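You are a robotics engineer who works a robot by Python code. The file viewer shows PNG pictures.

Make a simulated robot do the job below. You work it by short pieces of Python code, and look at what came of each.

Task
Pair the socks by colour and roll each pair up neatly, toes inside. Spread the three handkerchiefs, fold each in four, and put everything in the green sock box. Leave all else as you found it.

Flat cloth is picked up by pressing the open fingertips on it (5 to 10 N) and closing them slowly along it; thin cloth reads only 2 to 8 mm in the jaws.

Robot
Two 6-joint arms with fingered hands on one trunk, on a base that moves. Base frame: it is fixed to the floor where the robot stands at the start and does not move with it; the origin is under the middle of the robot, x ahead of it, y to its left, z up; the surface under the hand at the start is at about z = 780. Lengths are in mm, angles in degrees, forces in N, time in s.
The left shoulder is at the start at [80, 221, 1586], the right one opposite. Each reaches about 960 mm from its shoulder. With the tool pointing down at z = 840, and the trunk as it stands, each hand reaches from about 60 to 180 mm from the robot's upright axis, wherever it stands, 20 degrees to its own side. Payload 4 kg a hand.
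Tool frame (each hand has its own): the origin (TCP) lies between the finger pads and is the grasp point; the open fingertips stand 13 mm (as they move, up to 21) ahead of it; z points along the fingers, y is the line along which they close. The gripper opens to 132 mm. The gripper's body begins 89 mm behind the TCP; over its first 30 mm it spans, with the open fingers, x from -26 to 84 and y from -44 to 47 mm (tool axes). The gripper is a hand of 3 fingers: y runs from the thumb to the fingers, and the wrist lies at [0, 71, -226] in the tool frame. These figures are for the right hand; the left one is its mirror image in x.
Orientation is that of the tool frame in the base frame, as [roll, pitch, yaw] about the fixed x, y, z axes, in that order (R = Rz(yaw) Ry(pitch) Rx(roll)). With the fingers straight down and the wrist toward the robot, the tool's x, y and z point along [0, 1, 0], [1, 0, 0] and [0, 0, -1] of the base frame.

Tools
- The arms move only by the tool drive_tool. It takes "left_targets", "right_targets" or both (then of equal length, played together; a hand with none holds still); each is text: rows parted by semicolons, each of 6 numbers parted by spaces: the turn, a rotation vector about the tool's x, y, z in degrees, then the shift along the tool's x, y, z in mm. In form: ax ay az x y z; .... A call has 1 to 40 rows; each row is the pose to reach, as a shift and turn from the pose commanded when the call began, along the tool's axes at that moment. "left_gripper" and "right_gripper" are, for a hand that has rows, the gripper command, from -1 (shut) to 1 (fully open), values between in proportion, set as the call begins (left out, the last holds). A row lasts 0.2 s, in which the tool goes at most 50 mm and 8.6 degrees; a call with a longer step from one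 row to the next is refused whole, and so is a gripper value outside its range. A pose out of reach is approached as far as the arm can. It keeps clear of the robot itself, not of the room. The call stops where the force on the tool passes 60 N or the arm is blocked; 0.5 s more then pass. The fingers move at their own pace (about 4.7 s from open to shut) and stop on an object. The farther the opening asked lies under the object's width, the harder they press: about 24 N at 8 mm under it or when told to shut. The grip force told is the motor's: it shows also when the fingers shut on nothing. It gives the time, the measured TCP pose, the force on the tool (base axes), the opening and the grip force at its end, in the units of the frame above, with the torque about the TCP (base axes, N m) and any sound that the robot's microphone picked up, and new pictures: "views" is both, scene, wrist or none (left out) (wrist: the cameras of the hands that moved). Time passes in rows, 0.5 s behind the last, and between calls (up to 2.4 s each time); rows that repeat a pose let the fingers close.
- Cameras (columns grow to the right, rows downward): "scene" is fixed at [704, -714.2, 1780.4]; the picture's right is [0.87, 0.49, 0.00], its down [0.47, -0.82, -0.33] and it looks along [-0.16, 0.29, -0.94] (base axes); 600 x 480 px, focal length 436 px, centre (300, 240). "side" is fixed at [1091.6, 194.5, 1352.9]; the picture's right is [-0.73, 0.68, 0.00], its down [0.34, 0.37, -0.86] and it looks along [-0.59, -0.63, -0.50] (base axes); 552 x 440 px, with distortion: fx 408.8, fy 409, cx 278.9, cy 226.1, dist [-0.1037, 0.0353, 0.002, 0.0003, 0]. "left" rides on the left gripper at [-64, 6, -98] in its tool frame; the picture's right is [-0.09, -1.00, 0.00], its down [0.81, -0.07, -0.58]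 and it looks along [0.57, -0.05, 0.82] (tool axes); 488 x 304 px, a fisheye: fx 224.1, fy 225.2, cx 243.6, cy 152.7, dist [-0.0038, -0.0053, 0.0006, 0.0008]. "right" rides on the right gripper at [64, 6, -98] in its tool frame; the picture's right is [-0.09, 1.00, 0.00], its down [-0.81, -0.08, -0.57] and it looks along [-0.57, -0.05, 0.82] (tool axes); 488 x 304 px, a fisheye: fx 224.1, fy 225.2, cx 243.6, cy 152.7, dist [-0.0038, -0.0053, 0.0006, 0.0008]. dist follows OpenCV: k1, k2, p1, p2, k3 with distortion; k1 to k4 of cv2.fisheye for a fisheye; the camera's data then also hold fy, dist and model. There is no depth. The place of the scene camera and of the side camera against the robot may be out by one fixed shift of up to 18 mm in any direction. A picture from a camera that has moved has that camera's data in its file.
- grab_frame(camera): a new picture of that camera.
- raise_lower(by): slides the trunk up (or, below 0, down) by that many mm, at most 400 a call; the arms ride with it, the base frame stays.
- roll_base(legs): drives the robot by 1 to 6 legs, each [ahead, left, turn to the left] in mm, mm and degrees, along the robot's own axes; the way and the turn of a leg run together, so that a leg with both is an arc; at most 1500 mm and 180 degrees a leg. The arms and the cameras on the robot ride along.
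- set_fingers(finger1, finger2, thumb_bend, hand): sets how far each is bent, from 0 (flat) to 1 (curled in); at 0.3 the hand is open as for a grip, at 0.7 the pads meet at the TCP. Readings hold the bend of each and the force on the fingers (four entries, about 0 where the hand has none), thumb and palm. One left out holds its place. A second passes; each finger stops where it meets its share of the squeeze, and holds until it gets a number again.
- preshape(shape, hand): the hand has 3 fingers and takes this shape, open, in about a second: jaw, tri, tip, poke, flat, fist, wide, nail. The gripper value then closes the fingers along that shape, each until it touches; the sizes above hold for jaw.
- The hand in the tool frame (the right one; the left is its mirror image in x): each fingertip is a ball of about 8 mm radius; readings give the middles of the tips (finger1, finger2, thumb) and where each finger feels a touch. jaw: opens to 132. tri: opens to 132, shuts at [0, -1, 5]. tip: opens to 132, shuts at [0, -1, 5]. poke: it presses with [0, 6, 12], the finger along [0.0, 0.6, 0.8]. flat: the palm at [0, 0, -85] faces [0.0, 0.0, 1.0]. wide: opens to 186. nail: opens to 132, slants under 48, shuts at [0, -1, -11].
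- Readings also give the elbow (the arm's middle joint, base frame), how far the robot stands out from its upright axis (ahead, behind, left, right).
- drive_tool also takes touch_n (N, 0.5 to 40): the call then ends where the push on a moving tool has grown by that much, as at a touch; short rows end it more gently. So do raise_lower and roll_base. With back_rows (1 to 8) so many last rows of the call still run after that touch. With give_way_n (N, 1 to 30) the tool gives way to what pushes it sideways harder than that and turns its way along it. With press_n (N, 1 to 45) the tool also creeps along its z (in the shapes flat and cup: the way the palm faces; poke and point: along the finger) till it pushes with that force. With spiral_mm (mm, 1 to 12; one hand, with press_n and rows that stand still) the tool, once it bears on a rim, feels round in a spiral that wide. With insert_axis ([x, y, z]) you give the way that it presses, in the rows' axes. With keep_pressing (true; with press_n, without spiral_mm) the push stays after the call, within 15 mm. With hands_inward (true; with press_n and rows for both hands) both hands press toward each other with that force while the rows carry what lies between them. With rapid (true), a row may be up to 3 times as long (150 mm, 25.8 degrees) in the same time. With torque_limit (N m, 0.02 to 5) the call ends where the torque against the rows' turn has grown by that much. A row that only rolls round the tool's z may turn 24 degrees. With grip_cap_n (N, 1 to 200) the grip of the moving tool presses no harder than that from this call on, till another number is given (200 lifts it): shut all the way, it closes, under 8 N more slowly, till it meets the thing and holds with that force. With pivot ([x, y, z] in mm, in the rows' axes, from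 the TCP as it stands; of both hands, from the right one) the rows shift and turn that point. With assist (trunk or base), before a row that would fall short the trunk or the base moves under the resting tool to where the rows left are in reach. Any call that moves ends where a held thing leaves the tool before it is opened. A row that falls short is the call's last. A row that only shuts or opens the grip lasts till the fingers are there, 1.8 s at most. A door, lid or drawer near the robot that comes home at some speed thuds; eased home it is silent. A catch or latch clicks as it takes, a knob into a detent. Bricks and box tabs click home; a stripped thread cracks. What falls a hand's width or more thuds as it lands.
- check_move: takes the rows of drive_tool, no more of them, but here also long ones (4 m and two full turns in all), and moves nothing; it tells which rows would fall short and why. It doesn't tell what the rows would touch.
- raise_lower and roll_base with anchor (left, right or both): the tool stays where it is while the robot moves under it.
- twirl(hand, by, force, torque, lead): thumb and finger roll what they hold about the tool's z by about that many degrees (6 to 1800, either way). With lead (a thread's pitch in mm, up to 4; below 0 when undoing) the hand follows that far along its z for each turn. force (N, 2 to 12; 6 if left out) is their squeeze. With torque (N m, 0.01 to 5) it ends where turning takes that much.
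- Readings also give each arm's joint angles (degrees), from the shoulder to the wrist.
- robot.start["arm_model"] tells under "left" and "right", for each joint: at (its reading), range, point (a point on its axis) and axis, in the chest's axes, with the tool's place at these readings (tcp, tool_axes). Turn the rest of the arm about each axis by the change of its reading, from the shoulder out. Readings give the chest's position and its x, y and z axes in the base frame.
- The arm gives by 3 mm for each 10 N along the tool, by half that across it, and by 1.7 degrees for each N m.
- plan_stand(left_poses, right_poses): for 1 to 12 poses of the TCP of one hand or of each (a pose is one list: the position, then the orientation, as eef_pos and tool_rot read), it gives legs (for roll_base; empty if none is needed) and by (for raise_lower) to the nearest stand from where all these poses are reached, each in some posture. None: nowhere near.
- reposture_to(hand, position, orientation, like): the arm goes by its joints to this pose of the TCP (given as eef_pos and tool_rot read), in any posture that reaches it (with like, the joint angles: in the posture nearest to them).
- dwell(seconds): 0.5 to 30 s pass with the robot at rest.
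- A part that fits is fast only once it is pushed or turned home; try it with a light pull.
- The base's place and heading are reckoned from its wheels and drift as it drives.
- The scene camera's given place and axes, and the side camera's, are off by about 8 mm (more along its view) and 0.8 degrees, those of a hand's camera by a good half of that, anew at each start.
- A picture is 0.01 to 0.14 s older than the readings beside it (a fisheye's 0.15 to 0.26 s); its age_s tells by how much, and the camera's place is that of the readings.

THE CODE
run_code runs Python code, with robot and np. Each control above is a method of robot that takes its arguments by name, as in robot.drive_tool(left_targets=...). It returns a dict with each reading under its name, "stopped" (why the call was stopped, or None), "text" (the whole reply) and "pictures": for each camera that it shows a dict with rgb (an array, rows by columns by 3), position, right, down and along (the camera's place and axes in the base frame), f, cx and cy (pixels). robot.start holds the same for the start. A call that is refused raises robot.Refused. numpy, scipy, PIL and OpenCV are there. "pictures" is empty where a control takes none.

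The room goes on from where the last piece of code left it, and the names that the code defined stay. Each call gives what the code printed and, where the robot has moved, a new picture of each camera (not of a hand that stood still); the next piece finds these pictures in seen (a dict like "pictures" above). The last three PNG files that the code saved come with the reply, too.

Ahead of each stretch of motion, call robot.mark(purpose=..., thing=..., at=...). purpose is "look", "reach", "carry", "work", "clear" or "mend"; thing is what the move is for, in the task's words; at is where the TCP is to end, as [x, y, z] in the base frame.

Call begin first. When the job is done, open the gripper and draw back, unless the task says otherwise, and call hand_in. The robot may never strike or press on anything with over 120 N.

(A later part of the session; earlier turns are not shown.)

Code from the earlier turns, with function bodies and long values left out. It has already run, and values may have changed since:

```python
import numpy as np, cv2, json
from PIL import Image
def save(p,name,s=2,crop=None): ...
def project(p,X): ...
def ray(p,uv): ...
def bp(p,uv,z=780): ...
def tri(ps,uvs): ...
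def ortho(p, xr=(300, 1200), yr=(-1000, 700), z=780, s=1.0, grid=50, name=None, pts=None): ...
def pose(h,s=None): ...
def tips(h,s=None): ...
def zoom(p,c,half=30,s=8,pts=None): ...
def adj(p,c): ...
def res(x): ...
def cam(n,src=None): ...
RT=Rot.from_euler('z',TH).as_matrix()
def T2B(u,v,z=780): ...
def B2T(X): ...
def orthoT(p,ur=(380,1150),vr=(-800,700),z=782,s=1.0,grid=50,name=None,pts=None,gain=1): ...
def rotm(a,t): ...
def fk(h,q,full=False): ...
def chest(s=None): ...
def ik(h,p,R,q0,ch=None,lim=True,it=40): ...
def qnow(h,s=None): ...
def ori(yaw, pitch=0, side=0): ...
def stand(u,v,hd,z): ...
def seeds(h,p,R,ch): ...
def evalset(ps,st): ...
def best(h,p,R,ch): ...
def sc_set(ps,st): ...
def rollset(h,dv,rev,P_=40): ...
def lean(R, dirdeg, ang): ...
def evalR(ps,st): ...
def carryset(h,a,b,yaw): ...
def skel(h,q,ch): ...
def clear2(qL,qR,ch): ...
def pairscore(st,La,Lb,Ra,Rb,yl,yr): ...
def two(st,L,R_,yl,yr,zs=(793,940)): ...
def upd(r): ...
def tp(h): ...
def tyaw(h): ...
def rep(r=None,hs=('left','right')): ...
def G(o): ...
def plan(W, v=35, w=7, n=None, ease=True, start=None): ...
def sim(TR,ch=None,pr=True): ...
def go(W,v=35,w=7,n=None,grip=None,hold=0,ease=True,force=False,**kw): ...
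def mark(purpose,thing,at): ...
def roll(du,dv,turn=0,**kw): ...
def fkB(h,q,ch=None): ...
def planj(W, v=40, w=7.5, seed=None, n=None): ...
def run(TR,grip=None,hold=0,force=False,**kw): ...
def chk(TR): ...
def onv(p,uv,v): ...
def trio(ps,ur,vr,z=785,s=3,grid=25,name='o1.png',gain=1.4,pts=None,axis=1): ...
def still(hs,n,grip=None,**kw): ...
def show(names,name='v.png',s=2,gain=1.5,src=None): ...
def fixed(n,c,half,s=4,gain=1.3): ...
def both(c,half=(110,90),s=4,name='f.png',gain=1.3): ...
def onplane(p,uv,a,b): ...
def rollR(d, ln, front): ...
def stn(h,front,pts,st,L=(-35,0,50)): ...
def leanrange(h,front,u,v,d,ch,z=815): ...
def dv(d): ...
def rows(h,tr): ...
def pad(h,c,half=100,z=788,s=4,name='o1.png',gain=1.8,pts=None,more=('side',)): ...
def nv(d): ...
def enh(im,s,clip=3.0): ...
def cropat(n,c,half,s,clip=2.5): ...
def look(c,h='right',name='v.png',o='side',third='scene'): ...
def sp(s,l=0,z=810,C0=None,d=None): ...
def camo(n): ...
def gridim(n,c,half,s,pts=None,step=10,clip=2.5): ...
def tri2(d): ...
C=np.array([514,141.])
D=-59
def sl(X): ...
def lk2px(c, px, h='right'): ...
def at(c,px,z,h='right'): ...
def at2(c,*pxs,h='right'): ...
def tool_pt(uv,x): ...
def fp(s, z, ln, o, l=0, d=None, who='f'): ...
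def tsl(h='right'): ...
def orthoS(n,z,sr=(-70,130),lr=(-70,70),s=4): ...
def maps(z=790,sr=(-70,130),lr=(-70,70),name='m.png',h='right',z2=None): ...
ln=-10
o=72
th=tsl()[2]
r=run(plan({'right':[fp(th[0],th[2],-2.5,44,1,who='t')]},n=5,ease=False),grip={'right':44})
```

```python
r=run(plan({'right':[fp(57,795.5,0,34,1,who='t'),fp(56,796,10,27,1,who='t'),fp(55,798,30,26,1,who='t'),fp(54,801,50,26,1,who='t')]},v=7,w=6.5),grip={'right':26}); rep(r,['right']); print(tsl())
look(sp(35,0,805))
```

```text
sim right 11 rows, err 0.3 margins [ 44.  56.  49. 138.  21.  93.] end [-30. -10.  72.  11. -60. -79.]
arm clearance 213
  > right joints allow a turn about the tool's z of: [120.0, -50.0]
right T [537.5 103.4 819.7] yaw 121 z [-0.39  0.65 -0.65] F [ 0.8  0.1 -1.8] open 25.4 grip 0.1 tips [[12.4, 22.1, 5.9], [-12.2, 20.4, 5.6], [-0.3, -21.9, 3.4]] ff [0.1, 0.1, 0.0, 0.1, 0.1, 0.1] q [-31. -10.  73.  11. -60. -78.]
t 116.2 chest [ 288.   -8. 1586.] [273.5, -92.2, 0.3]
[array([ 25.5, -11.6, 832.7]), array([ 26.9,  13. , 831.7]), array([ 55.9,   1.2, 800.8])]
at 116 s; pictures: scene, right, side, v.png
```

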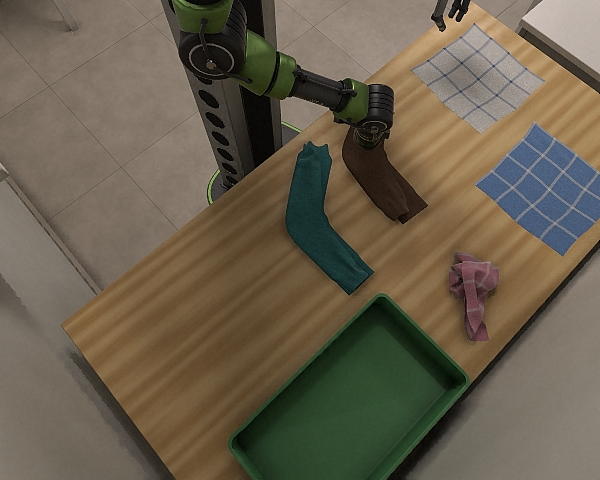

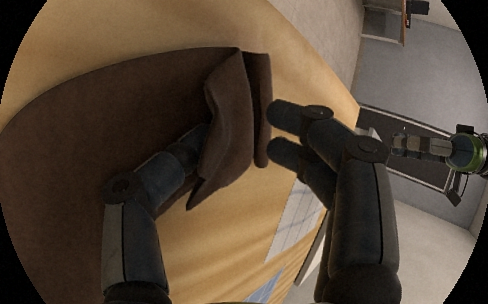

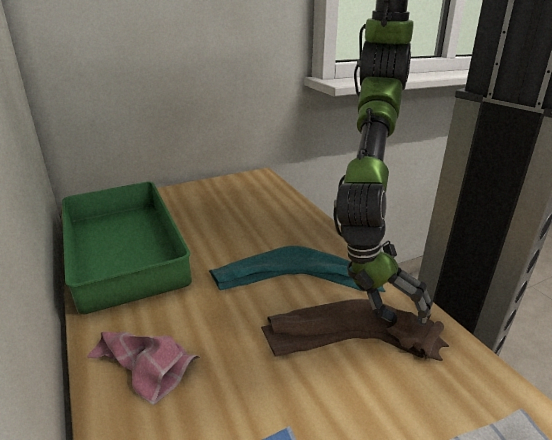

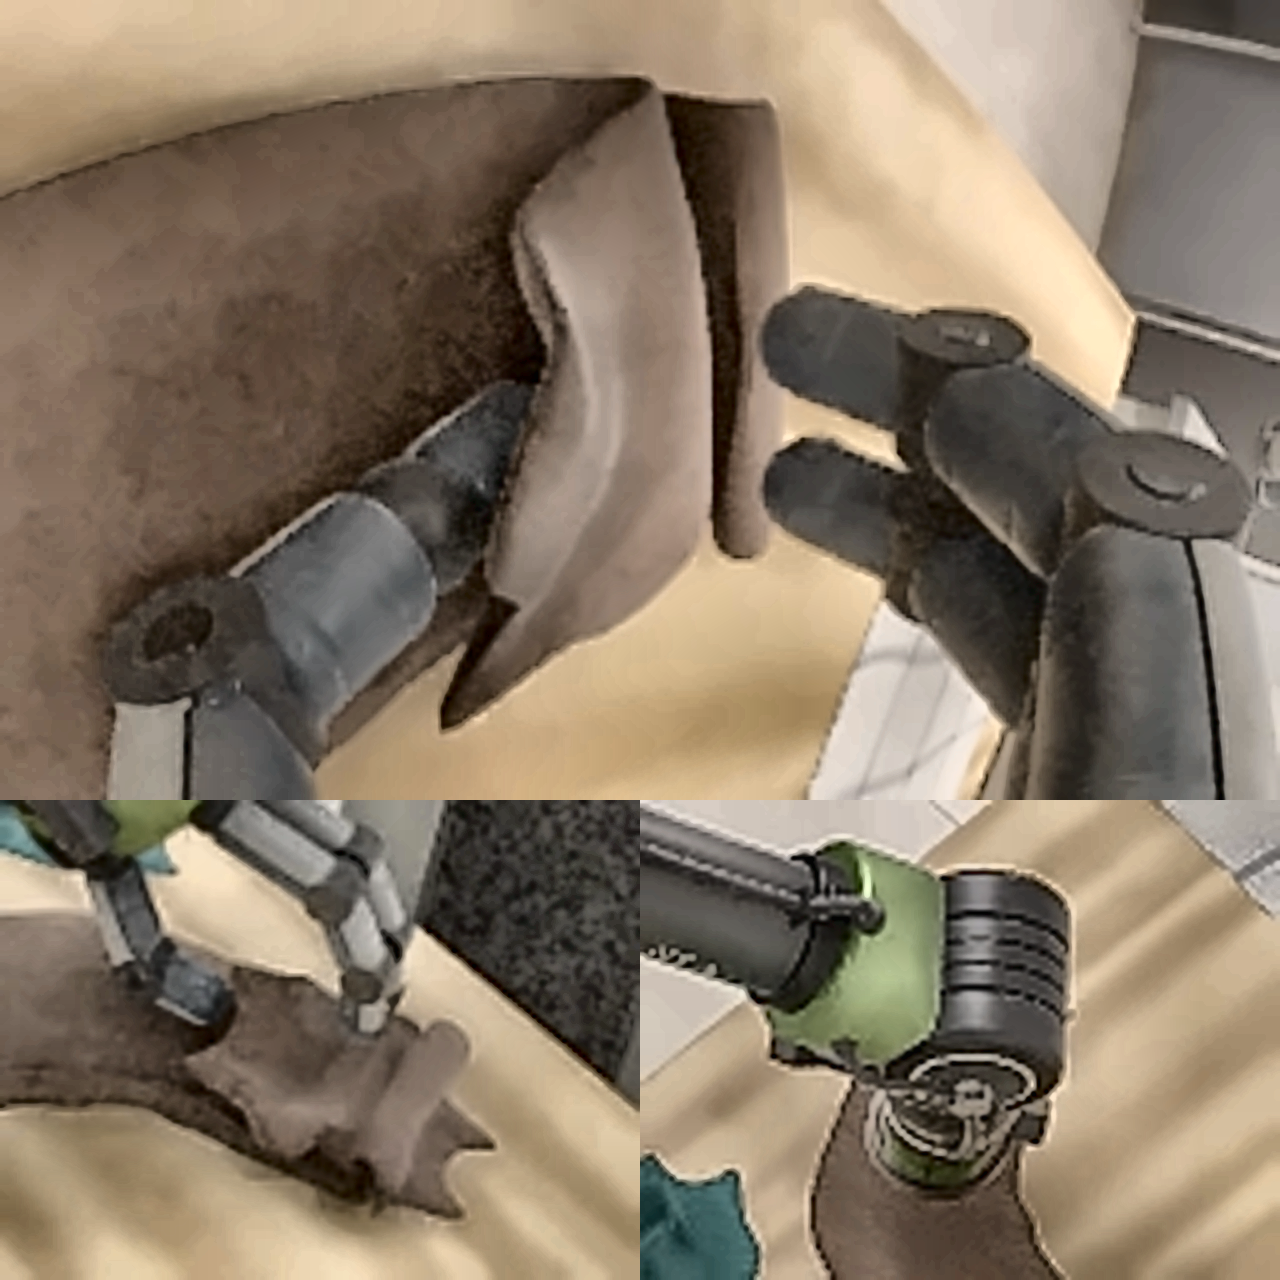

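```python
mark('mend','core of the brown roll slipped',sp(10,0,797))
r=run(plan({'right':[fp(72,811,38,26,1,who='t'),fp(68,833,12,32,1,who='t'),fp(38,830,-4,38,0,who='t')]},v=16),grip={'right':38}); rep(r,['right']); print(tsl())
maps(784,z2=797)
look(sp(20,0,800))
```

```text
sim right 10 rows, err 0.0 margins [ 41.  55.  53. 138.  13.  96.] end [ -66.   11.   55.  -26. -102.  -35.]
arm clearance 187
  > right joints allow a turn about the tool's z of: [220.0, -130.0]
right T [519.5 133.2 832.1] yaw 121 z [ 0.03 -0.06 -1.  ] F [ 0.3 -0.   0.8] open 36.6 grip 0.0 tips [[11.7, 25.4, 5.6], [-12.4, 26.9, 4.6], [-0.2, -28.0, 3.7]] ff [0.1, 0.0, 0.0, 0.0, 0.0, 0.0] q [ -66.   11.   56.  -26. -102.  -35.]
t 118.7 chest [ 287.   -6. 1586.] [273.5, -92.2, 0.3]
[array([-15.5, -10.8, 824.9]), array([-16.9,  13.3, 825.8]), array([3.770e+01, 7.000e-01, 8.302e+02])]
at 119 s; pictures: scene, right, side, m.png, v.png
```

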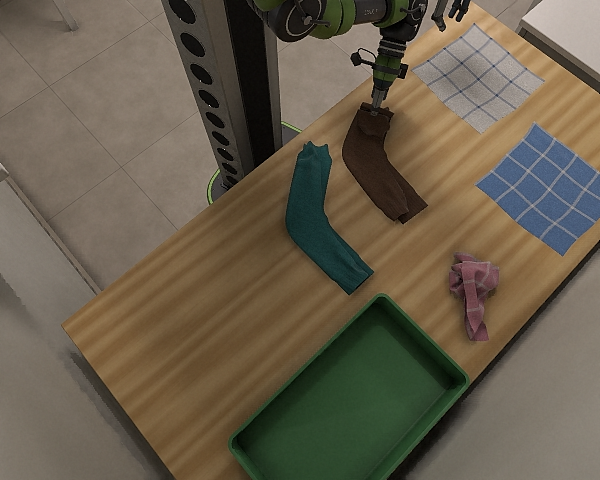

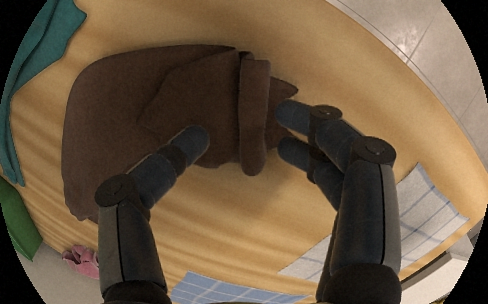

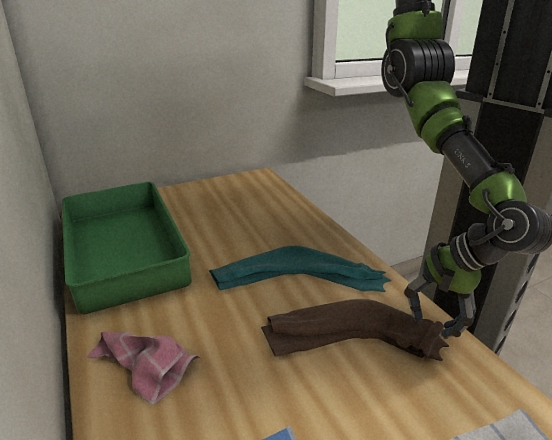

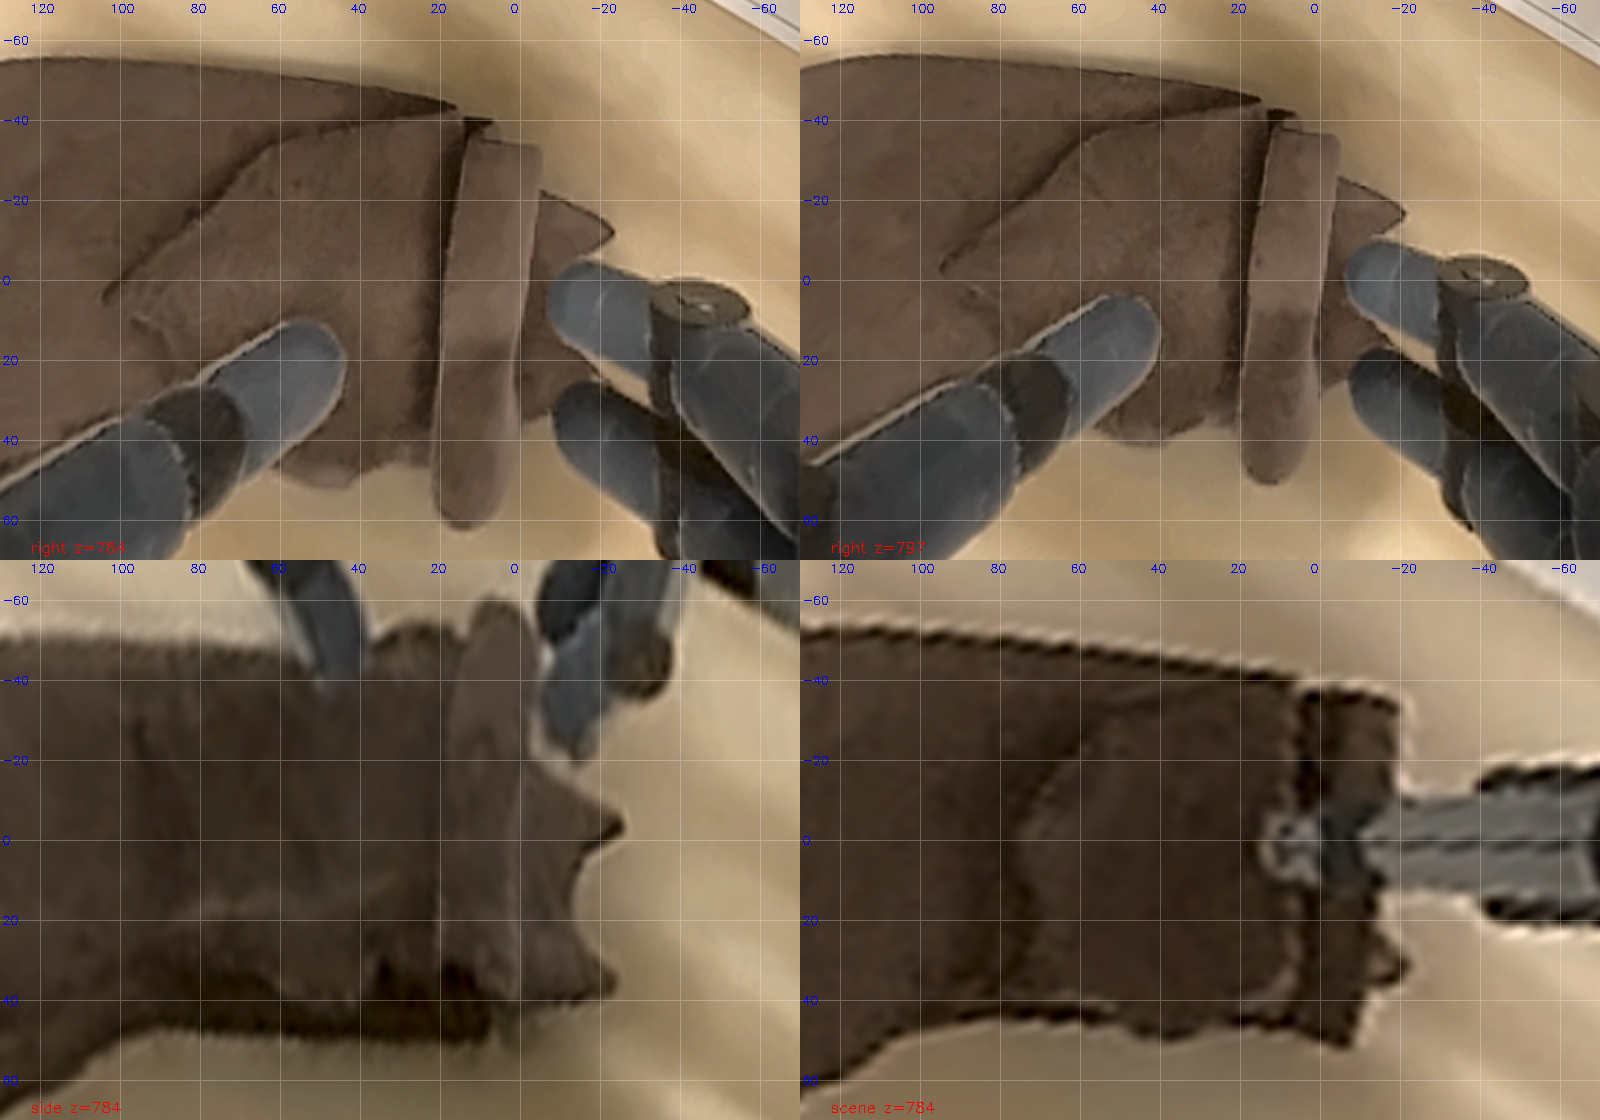

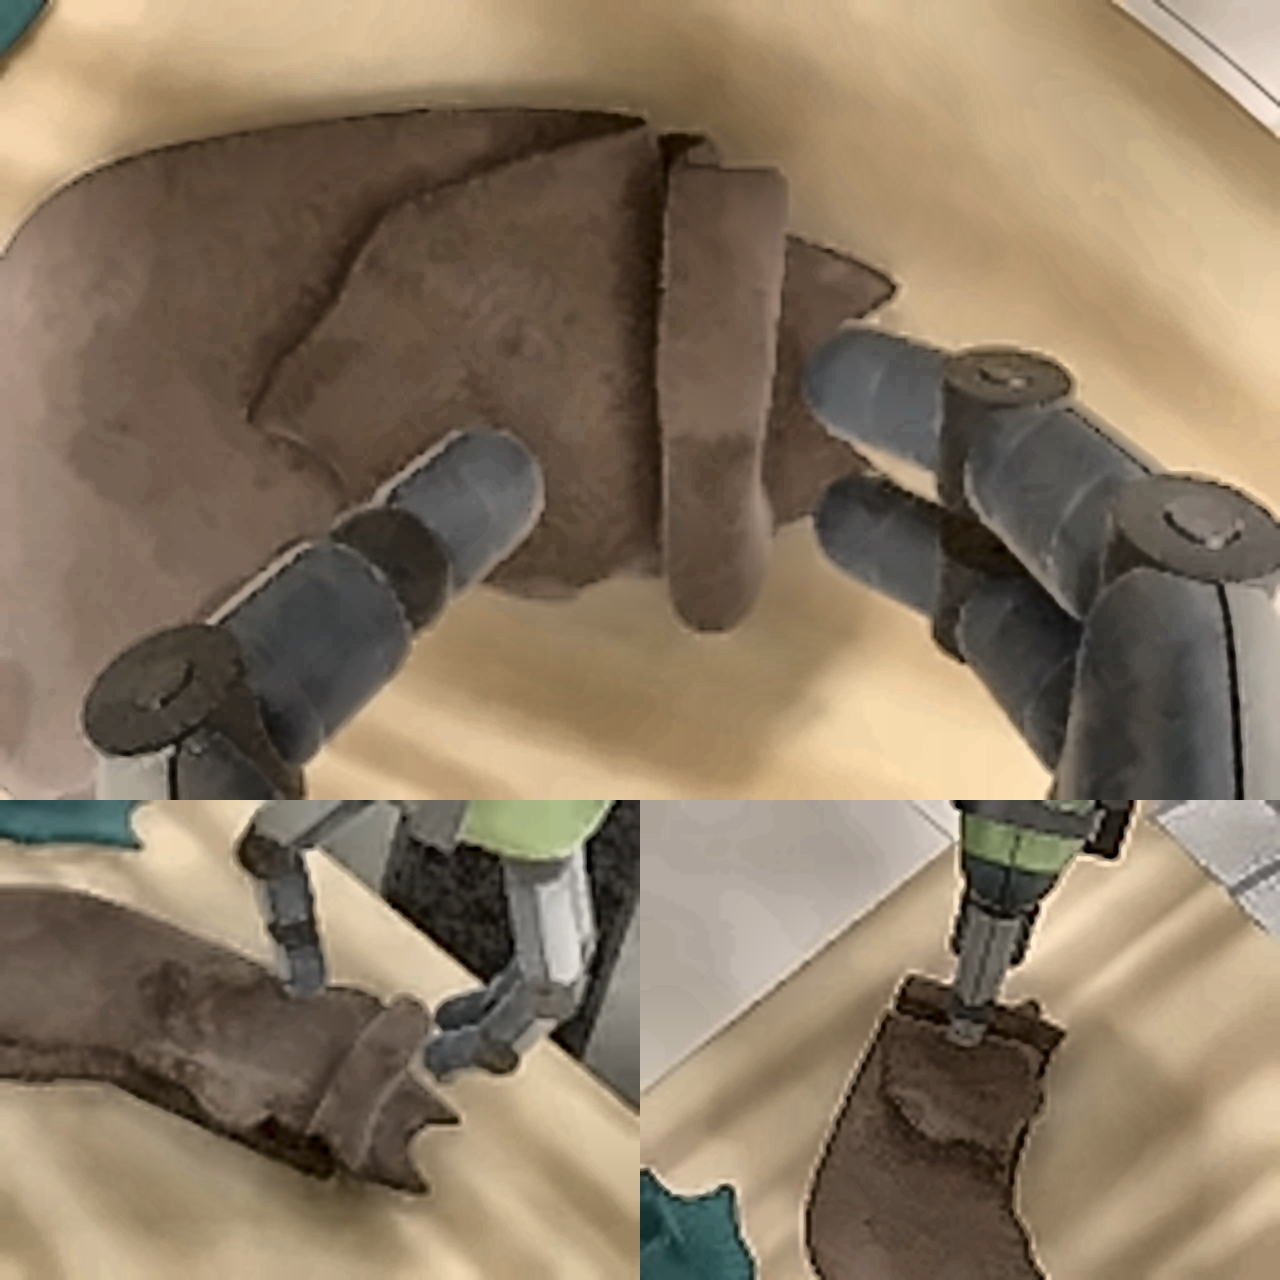

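```python
mark('work','rolling the brown pair',sp(14,3,797))
r=run(plan({'right':[fp(-14,808,-4,37,3),fp(-13,791.5,-4.5,37,3)]},v=14)); rep(r,['right']); print(tsl())
r=still(['right'],2,press_n=8); rep(r,['right']); print(tsl())
r=still(['right'],8,grip={'right':0},press_n=8); rep(r,['right']); print(tsl())
look(sp(20,0,800))
```

```text
sim right 5 rows, err 0.3 margins [ 41.  77.  39. 138.  14. 137.] end [-66.  16.  41. -26. -94. -32.]
arm clearance 186
  > right joints allow a turn about the tool's z of: [220.0, -130.0]
right T [523.5 130.9 799. ] yaw 121 z [ 0.04 -0.07 -1.  ] F [-0.5  0.4  0.8] open 36.6 grip 0.1 tips [[11.7, 25.4, 5.6], [-12.4, 26.9, 4.6], [-0.2, -28.0, 3.7]] ff [0.1, 0.0, 0.0, 0.0, 0.1, 0.1] q [-66.  16.  41. -26. -94. -32.]
t 120.3 chest [ 287.   -7. 1586.] [273.5, -92.2, 0.3]
[array([-11.4,  -8.8, 791.4]), array([-13. ,  15.3, 792.2]), array([ 41.7,   3.2, 797.6])]
  > right joints allow a turn about the tool's z of: [210.0, -130.0]
right T [522.9 131.4 797.1] yaw 121 z [ 0.04 -0.07 -1.  ] F [-0.1  0.4  6.9] open 38.0 grip 0.1 tips [[12.0, 26.0, 5.4], [-12.4, 26.9, 4.6], [-0.2, -28.0, 3.7]] ff [0.0, 0.1, 0.1, 0.0, 0.0, 0.1] q [-66.  16.  40. -26. -94. -31.]
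t 121.2 chest [ 287.   -7. 1586.] [273.5, -92.2, 0.3]
[array([-12.7,  -9.4, 789.7]), array([-13.7,  15. , 790.4]), array([ 41. ,   2.9, 795.6])]
  > right joints allow a turn about the tool's z of: [210.0, -130.0]
right T [523.4 130.8 795.8] yaw 121 z [ 0.04 -0.07 -1.  ] F [-0.2  0.4  7.7] open 3.6 grip 23.9 tips [[11.7, 2.2, 5.9], [-12.4, 2.8, 4.6], [-0.1, -16.6, 3.9]] ff [0.1, 0.0, 0.0, 0.1, 0.0, 0.0] q [-66.  17.  39. -26. -94. -31.]
t 124.9 chest [ 287.   -7. 1586.] [273.5, -92.2, 0.3]
[array([ 11.9,  -8.9, 789.7]), array([ 11.1,  15.2, 791. ]), array([ 30.4,   2.9, 793.3])]
at 125 s; pictures: scene, right, side, v.png
```

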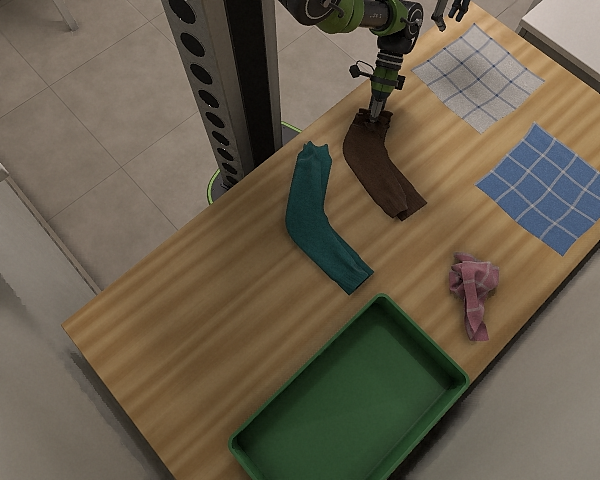

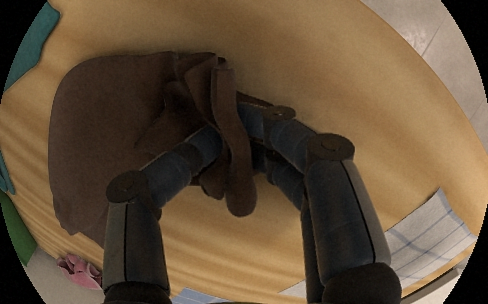

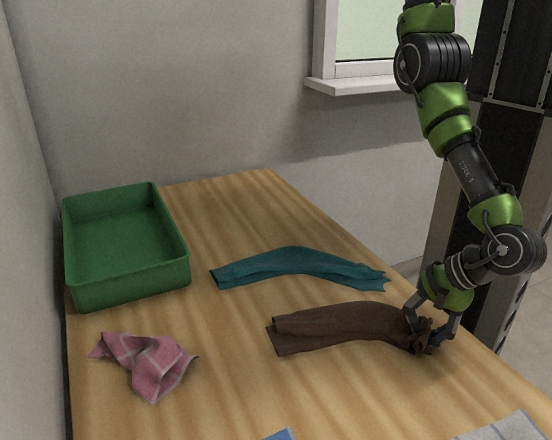

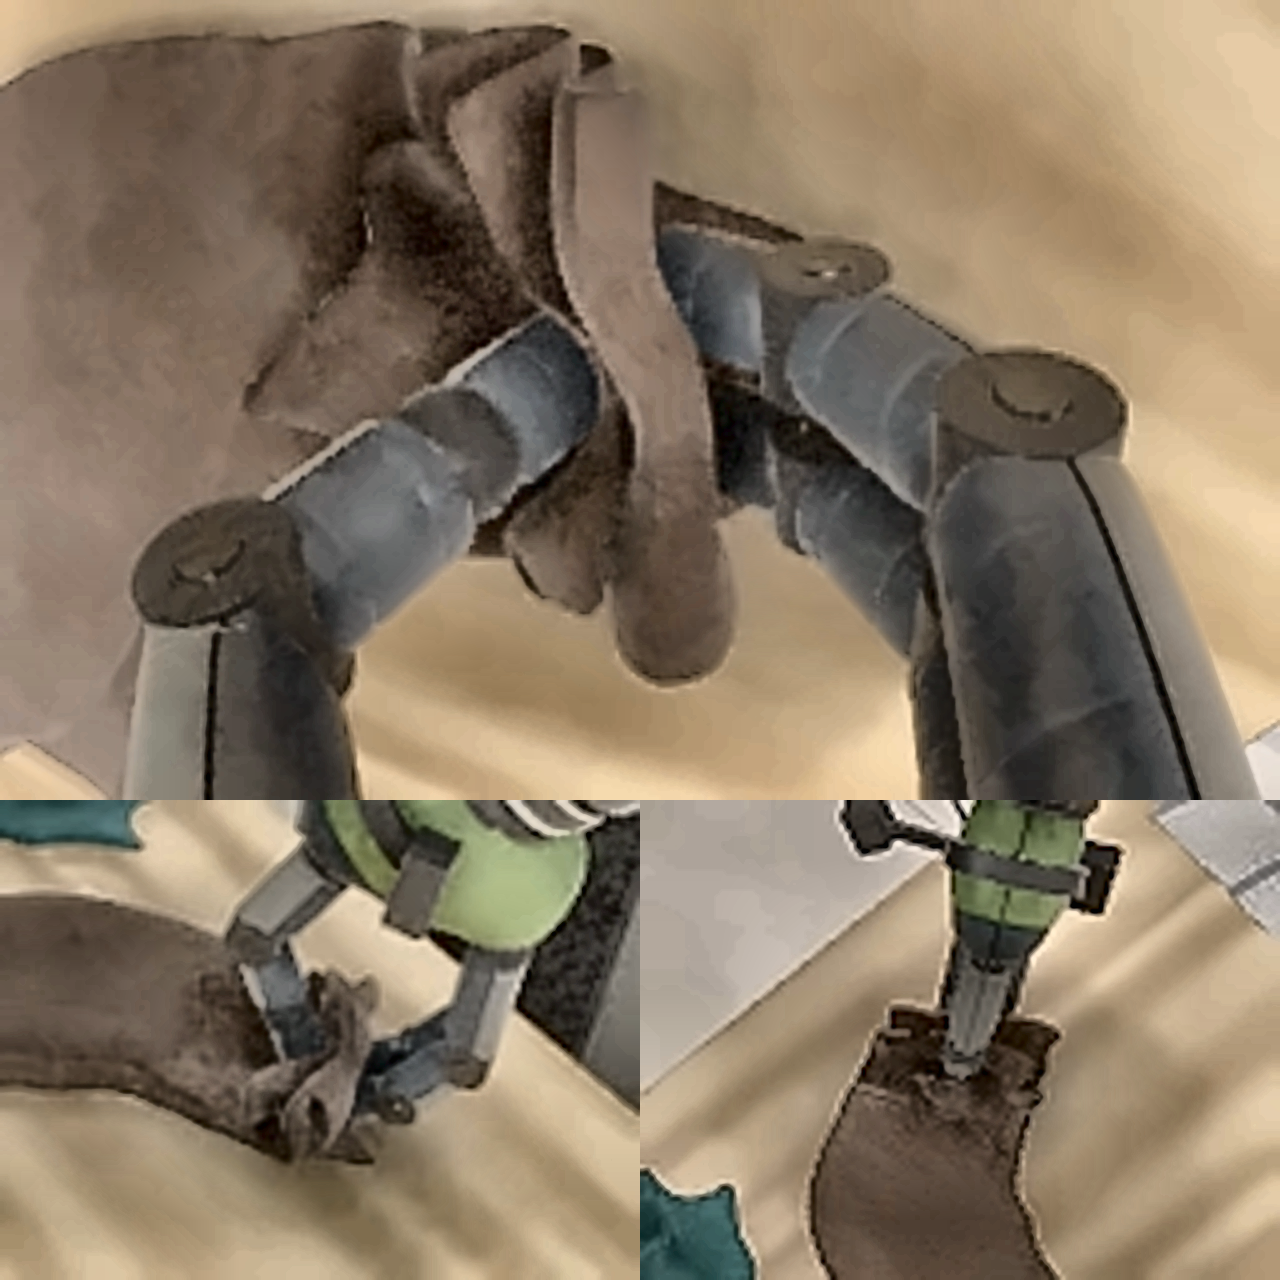

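```python
r=run(plan({'right':[(sp(14,2,818),rollR(D,20,'thumb')),(sp(26,1,836),rollR(D,45,'thumb')),(sp(60,0,836),rollR(D,54,'thumb'))]},v=11,w=7)); rep(r,['right']); print(tsl())
look(sp(50,0,810))
```

```text
sim right 13 rows, err 0.2 margins [ 42.  55.  44. 139.  22.  84.] end [-24. -11.  75.  16. -62. -88.]
arm clearance 194
  > right joints allow a turn about the tool's z of: [120.0, -50.0]
right T [544.9  88.3 833.2] yaw 121 z [-0.42  0.69 -0.58] F [ 0.   0.2 -1.7] open 4.0 grip 24.3 tips [[12.1, 3.0, 6.0], [-11.1, 4.4, 6.1], [0.0, -15.6, 2.1]] ff [0.0, 0.1, 0.0, 0.1, 0.1, 0.1] q [-24. -11.  75.  16. -62. -88.]
t 127.9 chest [ 288.   -8. 1586.] [273.5, -92.2, 0.3]
[array([ 54.5, -12.8, 832.1]), array([ 53.5,  10.4, 833.2]), array([ 6.850e+01, -6.000e-01,  8.193e+02])]
at 129 s; pictures: scene, right, side, v.png
```

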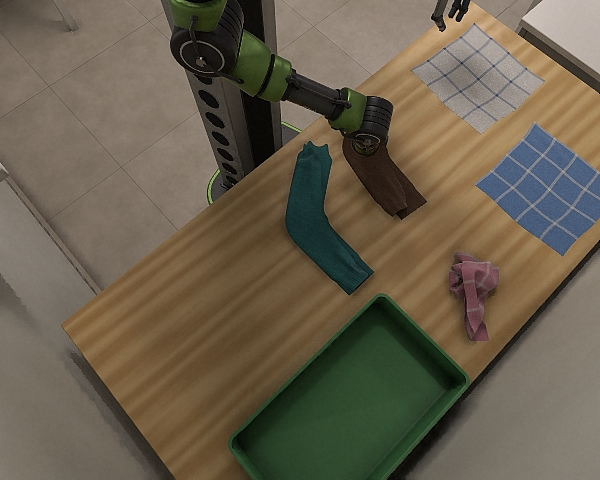

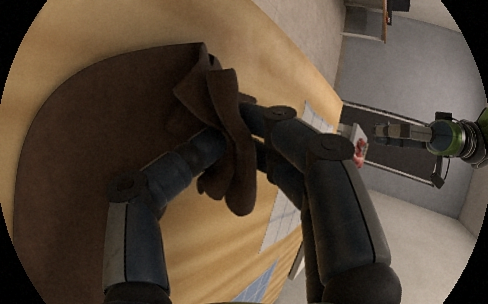

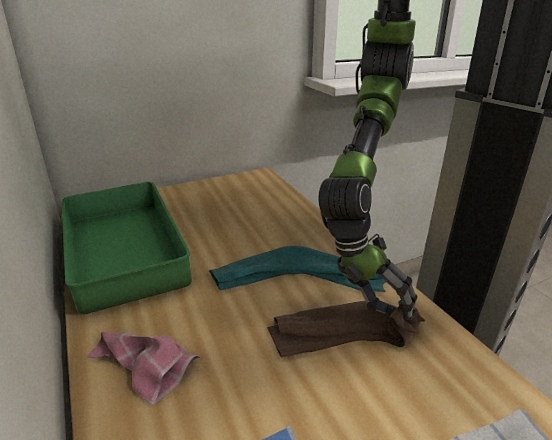

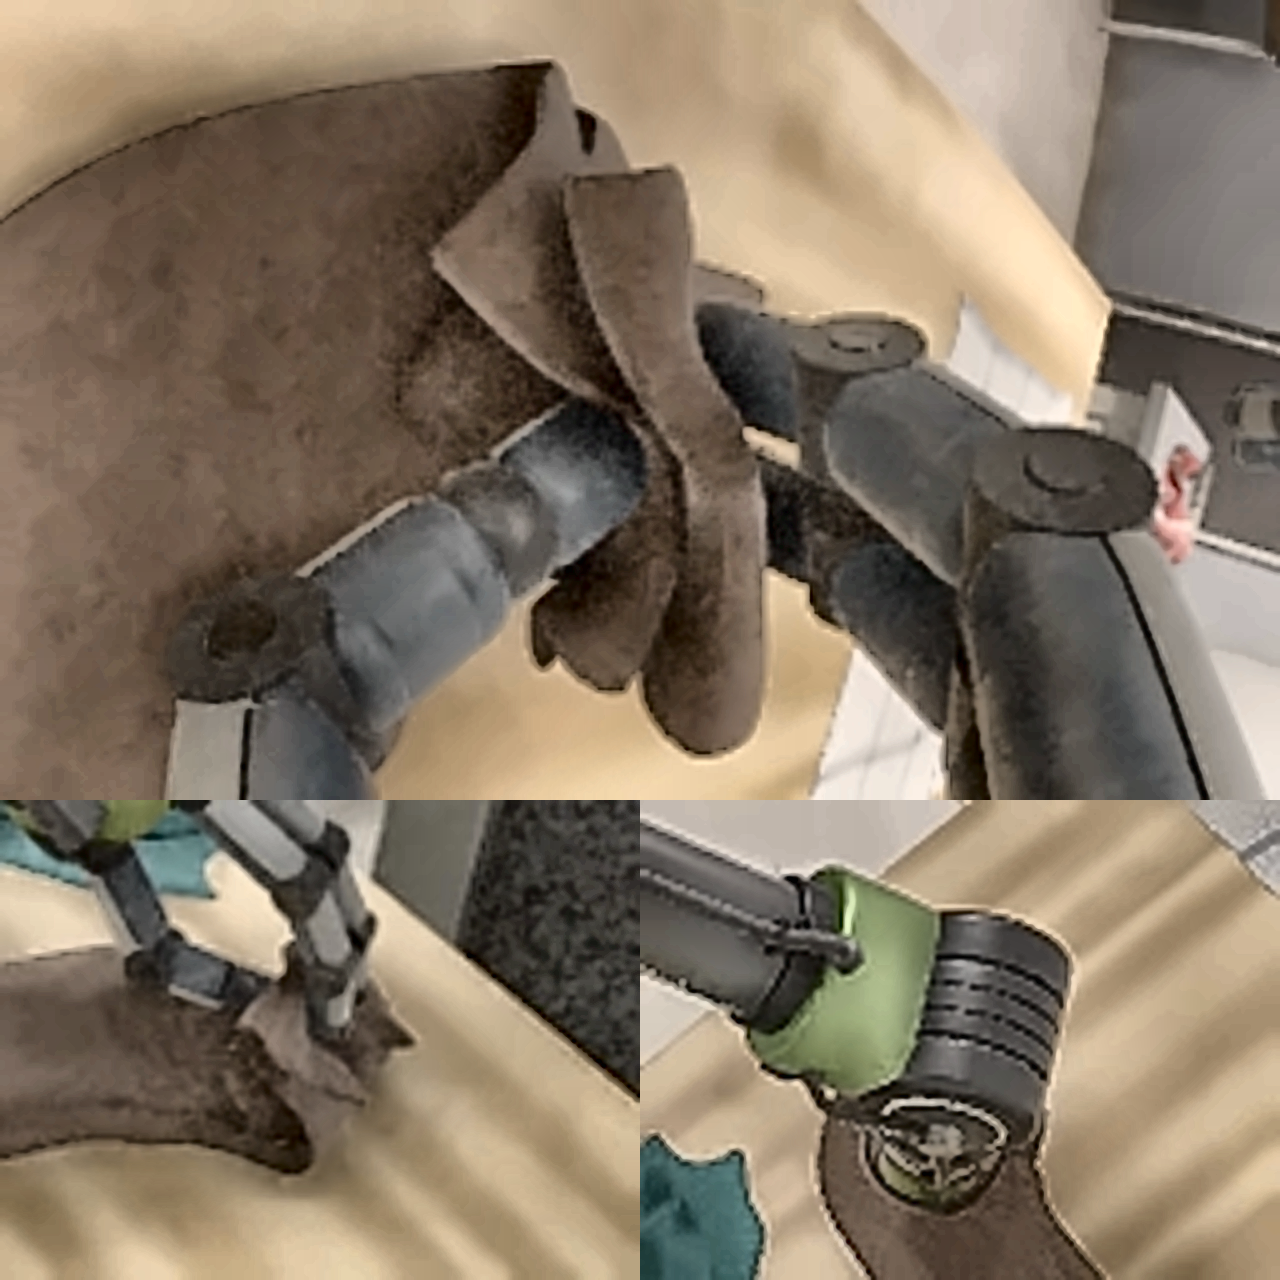

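```python
c=sp(50,0,810)
for z in(786,792): print(z,sl(at(c,(305,1170),z)),sl(at(c,(553,63),z)))
print(tsl())
r=run(plan({'right':[(sp(74,2,829),rollR(D,50,'thumb')),(sp(82,4,821),rollR(D,42,'thumb'))]},v=8,w=7)); rep(r,['right']); print(tsl())
look(sp(70,0,805))
```

```text
786 [ 46.6  42.5 786. ] [ 35.1 -50.8 786. ]
792 [ 45.6  48.5 792. ] [ 40.8 -51.6 792. ]
[array([ 54.5, -12.8, 832.1]), array([ 53.5,  10.4, 833.2]), array([ 6.850e+01, -6.000e-01,  8.193e+02])]
sim right 5 rows, err 0.2 margins [ 79.  55.  70. 149.  50.  84.] end [-28. -11.  77.   2. -65. -77.]
arm clearance 326
  > right joints allow a turn about the tool's z of: [270.0, -60.0]
right T [560.   72.4 820.9] yaw 121 z [-0.34  0.58 -0.74] F [ 0.8  0.2 -1. ] open 4.0 grip 24.2 tips [[12.1, 3.0, 6.0], [-11.1, 4.4, 6.1], [0.0, -15.6, 2.1]] ff [0.0, 0.0, 0.0, 0.1, 0.0, 0.0] q [-29. -11.  77.   2. -65. -76.]
t 132.4 chest [ 287.   -8. 1586.] [273.5, -92.2, 0.3]
[array([ 76.3,  -8. , 818.4]), array([ 75.2,  15.2, 819.4]), array([ 92.7,   4.2, 808.9])]
at 133 s; pictures: scene, right, side, v.png
```

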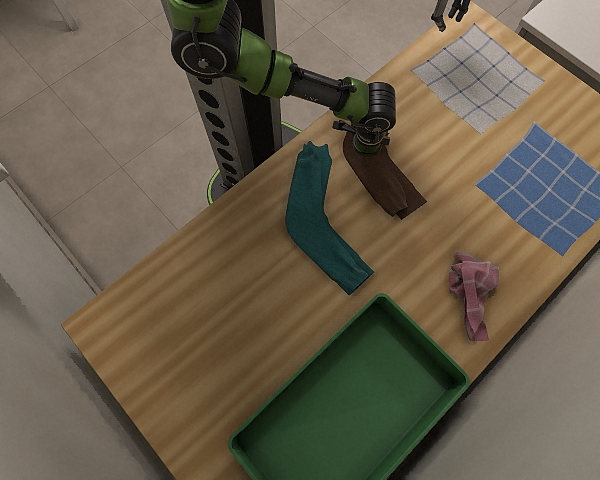

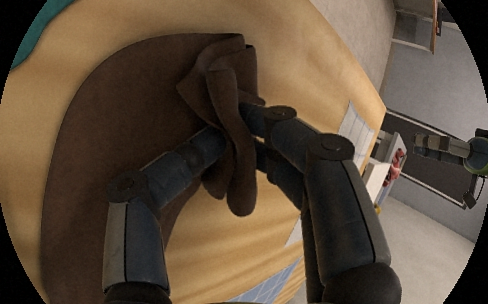

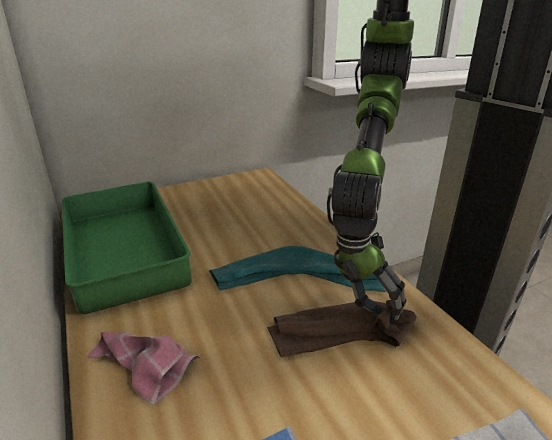

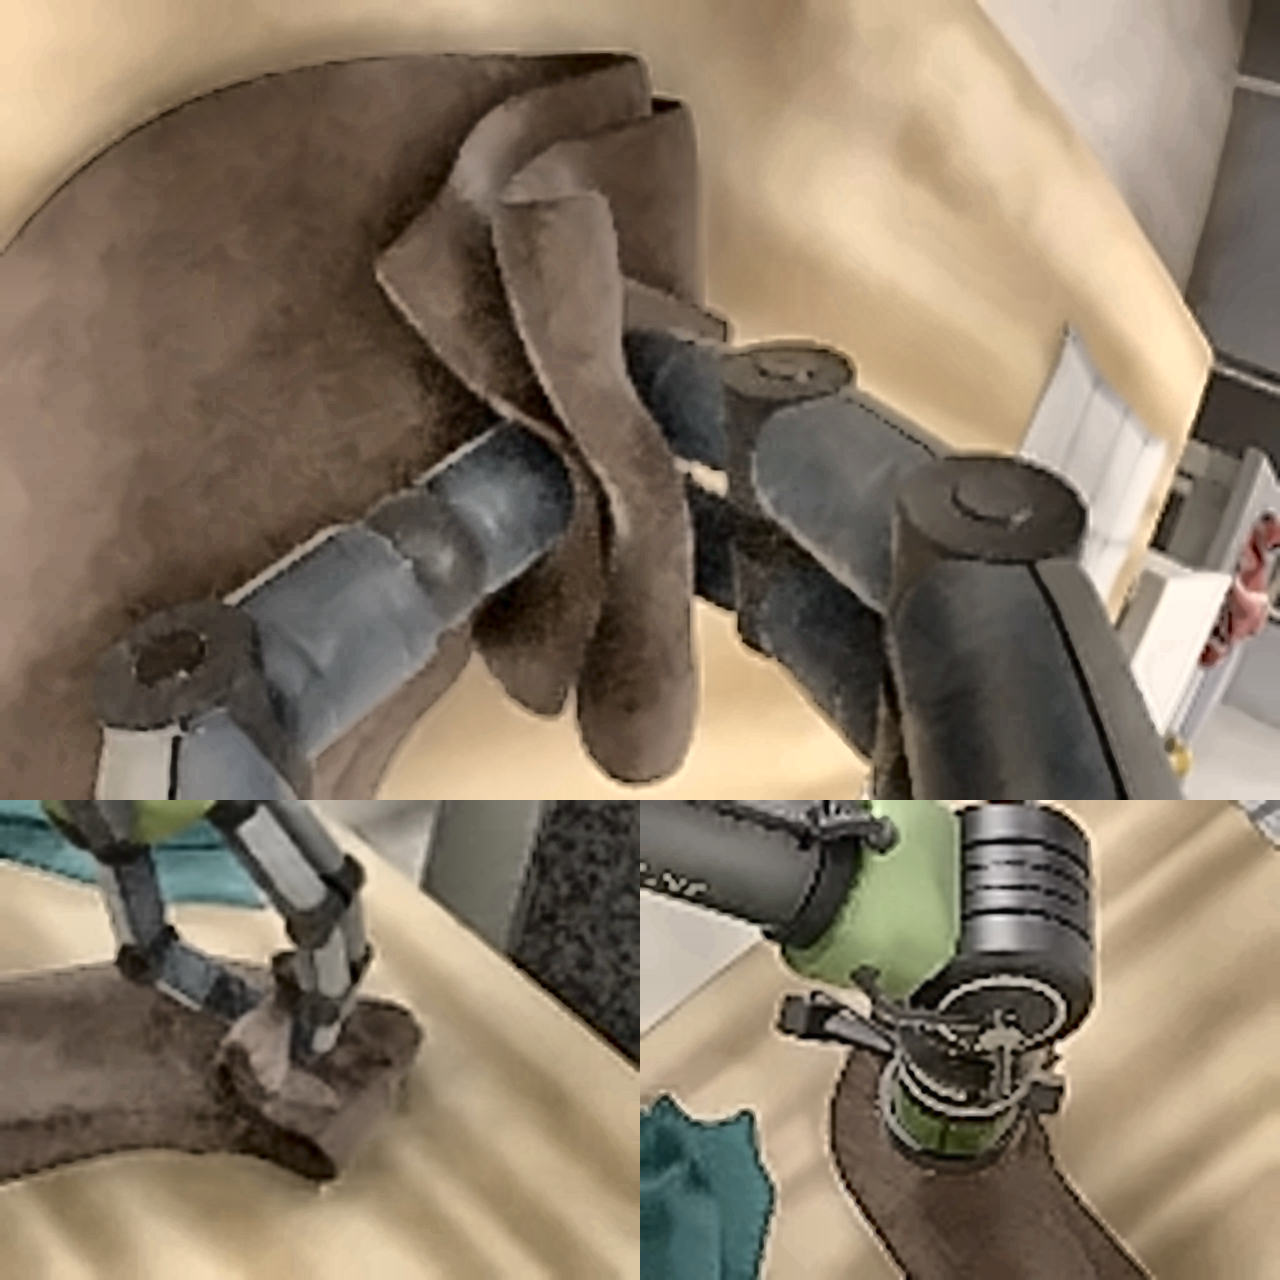

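```python
r=run(plan({'right':[fp(77,820,30,4,4),fp(78,816,10,14,4),fp(78,806,-10,26,4)]},n=8),grip={'right':26}); rep(r,['right']); print(tsl())
look(sp(70,0,805),name='v0.png')
r=run(plan({'right':[fp(68,828,-10,26,4),fp(30,845,-10,26,2)]},v=22)); rep(r,['right']); print(tsl())
look(sp(70,0,805))
maps(786,sr=(0,200),lr=(-70,110),z2=805)
```

```text
sim right 8 rows, err 0.1 margins [ 48.  55.  55. 131.  15.  99.] end [ -59.    6.   57.  -33. -100.  -40.]
arm clearance 242
  > right joints allow a turn about the tool's z of: [220.0, -120.0]
right T [567.7  60.3 815. ] yaw 121 z [ 0.09 -0.15 -0.98] F [0.2 0.4 0.7] open 27.1 grip 0.2 tips [[11.4, 22.1, 5.5], [-12.0, 20.6, 4.6], [-0.3, -21.2, 3.1]] ff [0.0, 0.0, 0.0, 0.1, 0.1, 0.0] q [ -60.    6.   57.  -33. -101.  -40.]
t 138.3 chest [ 287.   -7. 1586.] [273.5, -92.2, 0.3]
[array([ 76.1,  -7. , 805.7]), array([ 77.3,  16.4, 806.8]), array([118.3,   4.9, 815.7])]
sim right 5 rows, err 0.2 margins [ 42.  70.  57. 131.   6. 131.] end [ -65.    7.   62.  -31. -109.  -39.]
arm clearance 202
  > right joints allow a turn about the tool's z of: [30.0, -130.0]
right T [541.   99.2 853.7] yaw 121 z [ 0.09 -0.15 -0.98] F [ 0.1 -0.1  0.2] open 26.1 grip 0.1 tips [[12.3, 21.0, 4.5], [-12.0, 20.6, 4.6], [-0.3, -21.2, 3.1]] ff [0.0, 0.0, 0.1, 0.0, 0.1, 0.0] q [ -65.    8.   62.  -31. -109.  -39.]
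t 140.2 chest [ 287.   -7. 1586.] [273.5, -92.2, 0.3]
[array([ 29.8, -10.8, 845.7]), array([ 30.2,  13.5, 845.6]), array([ 71.1,   2. , 854.3])]
at 140 s; pictures: scene, right, side, v0.png, v.png, m.png
```

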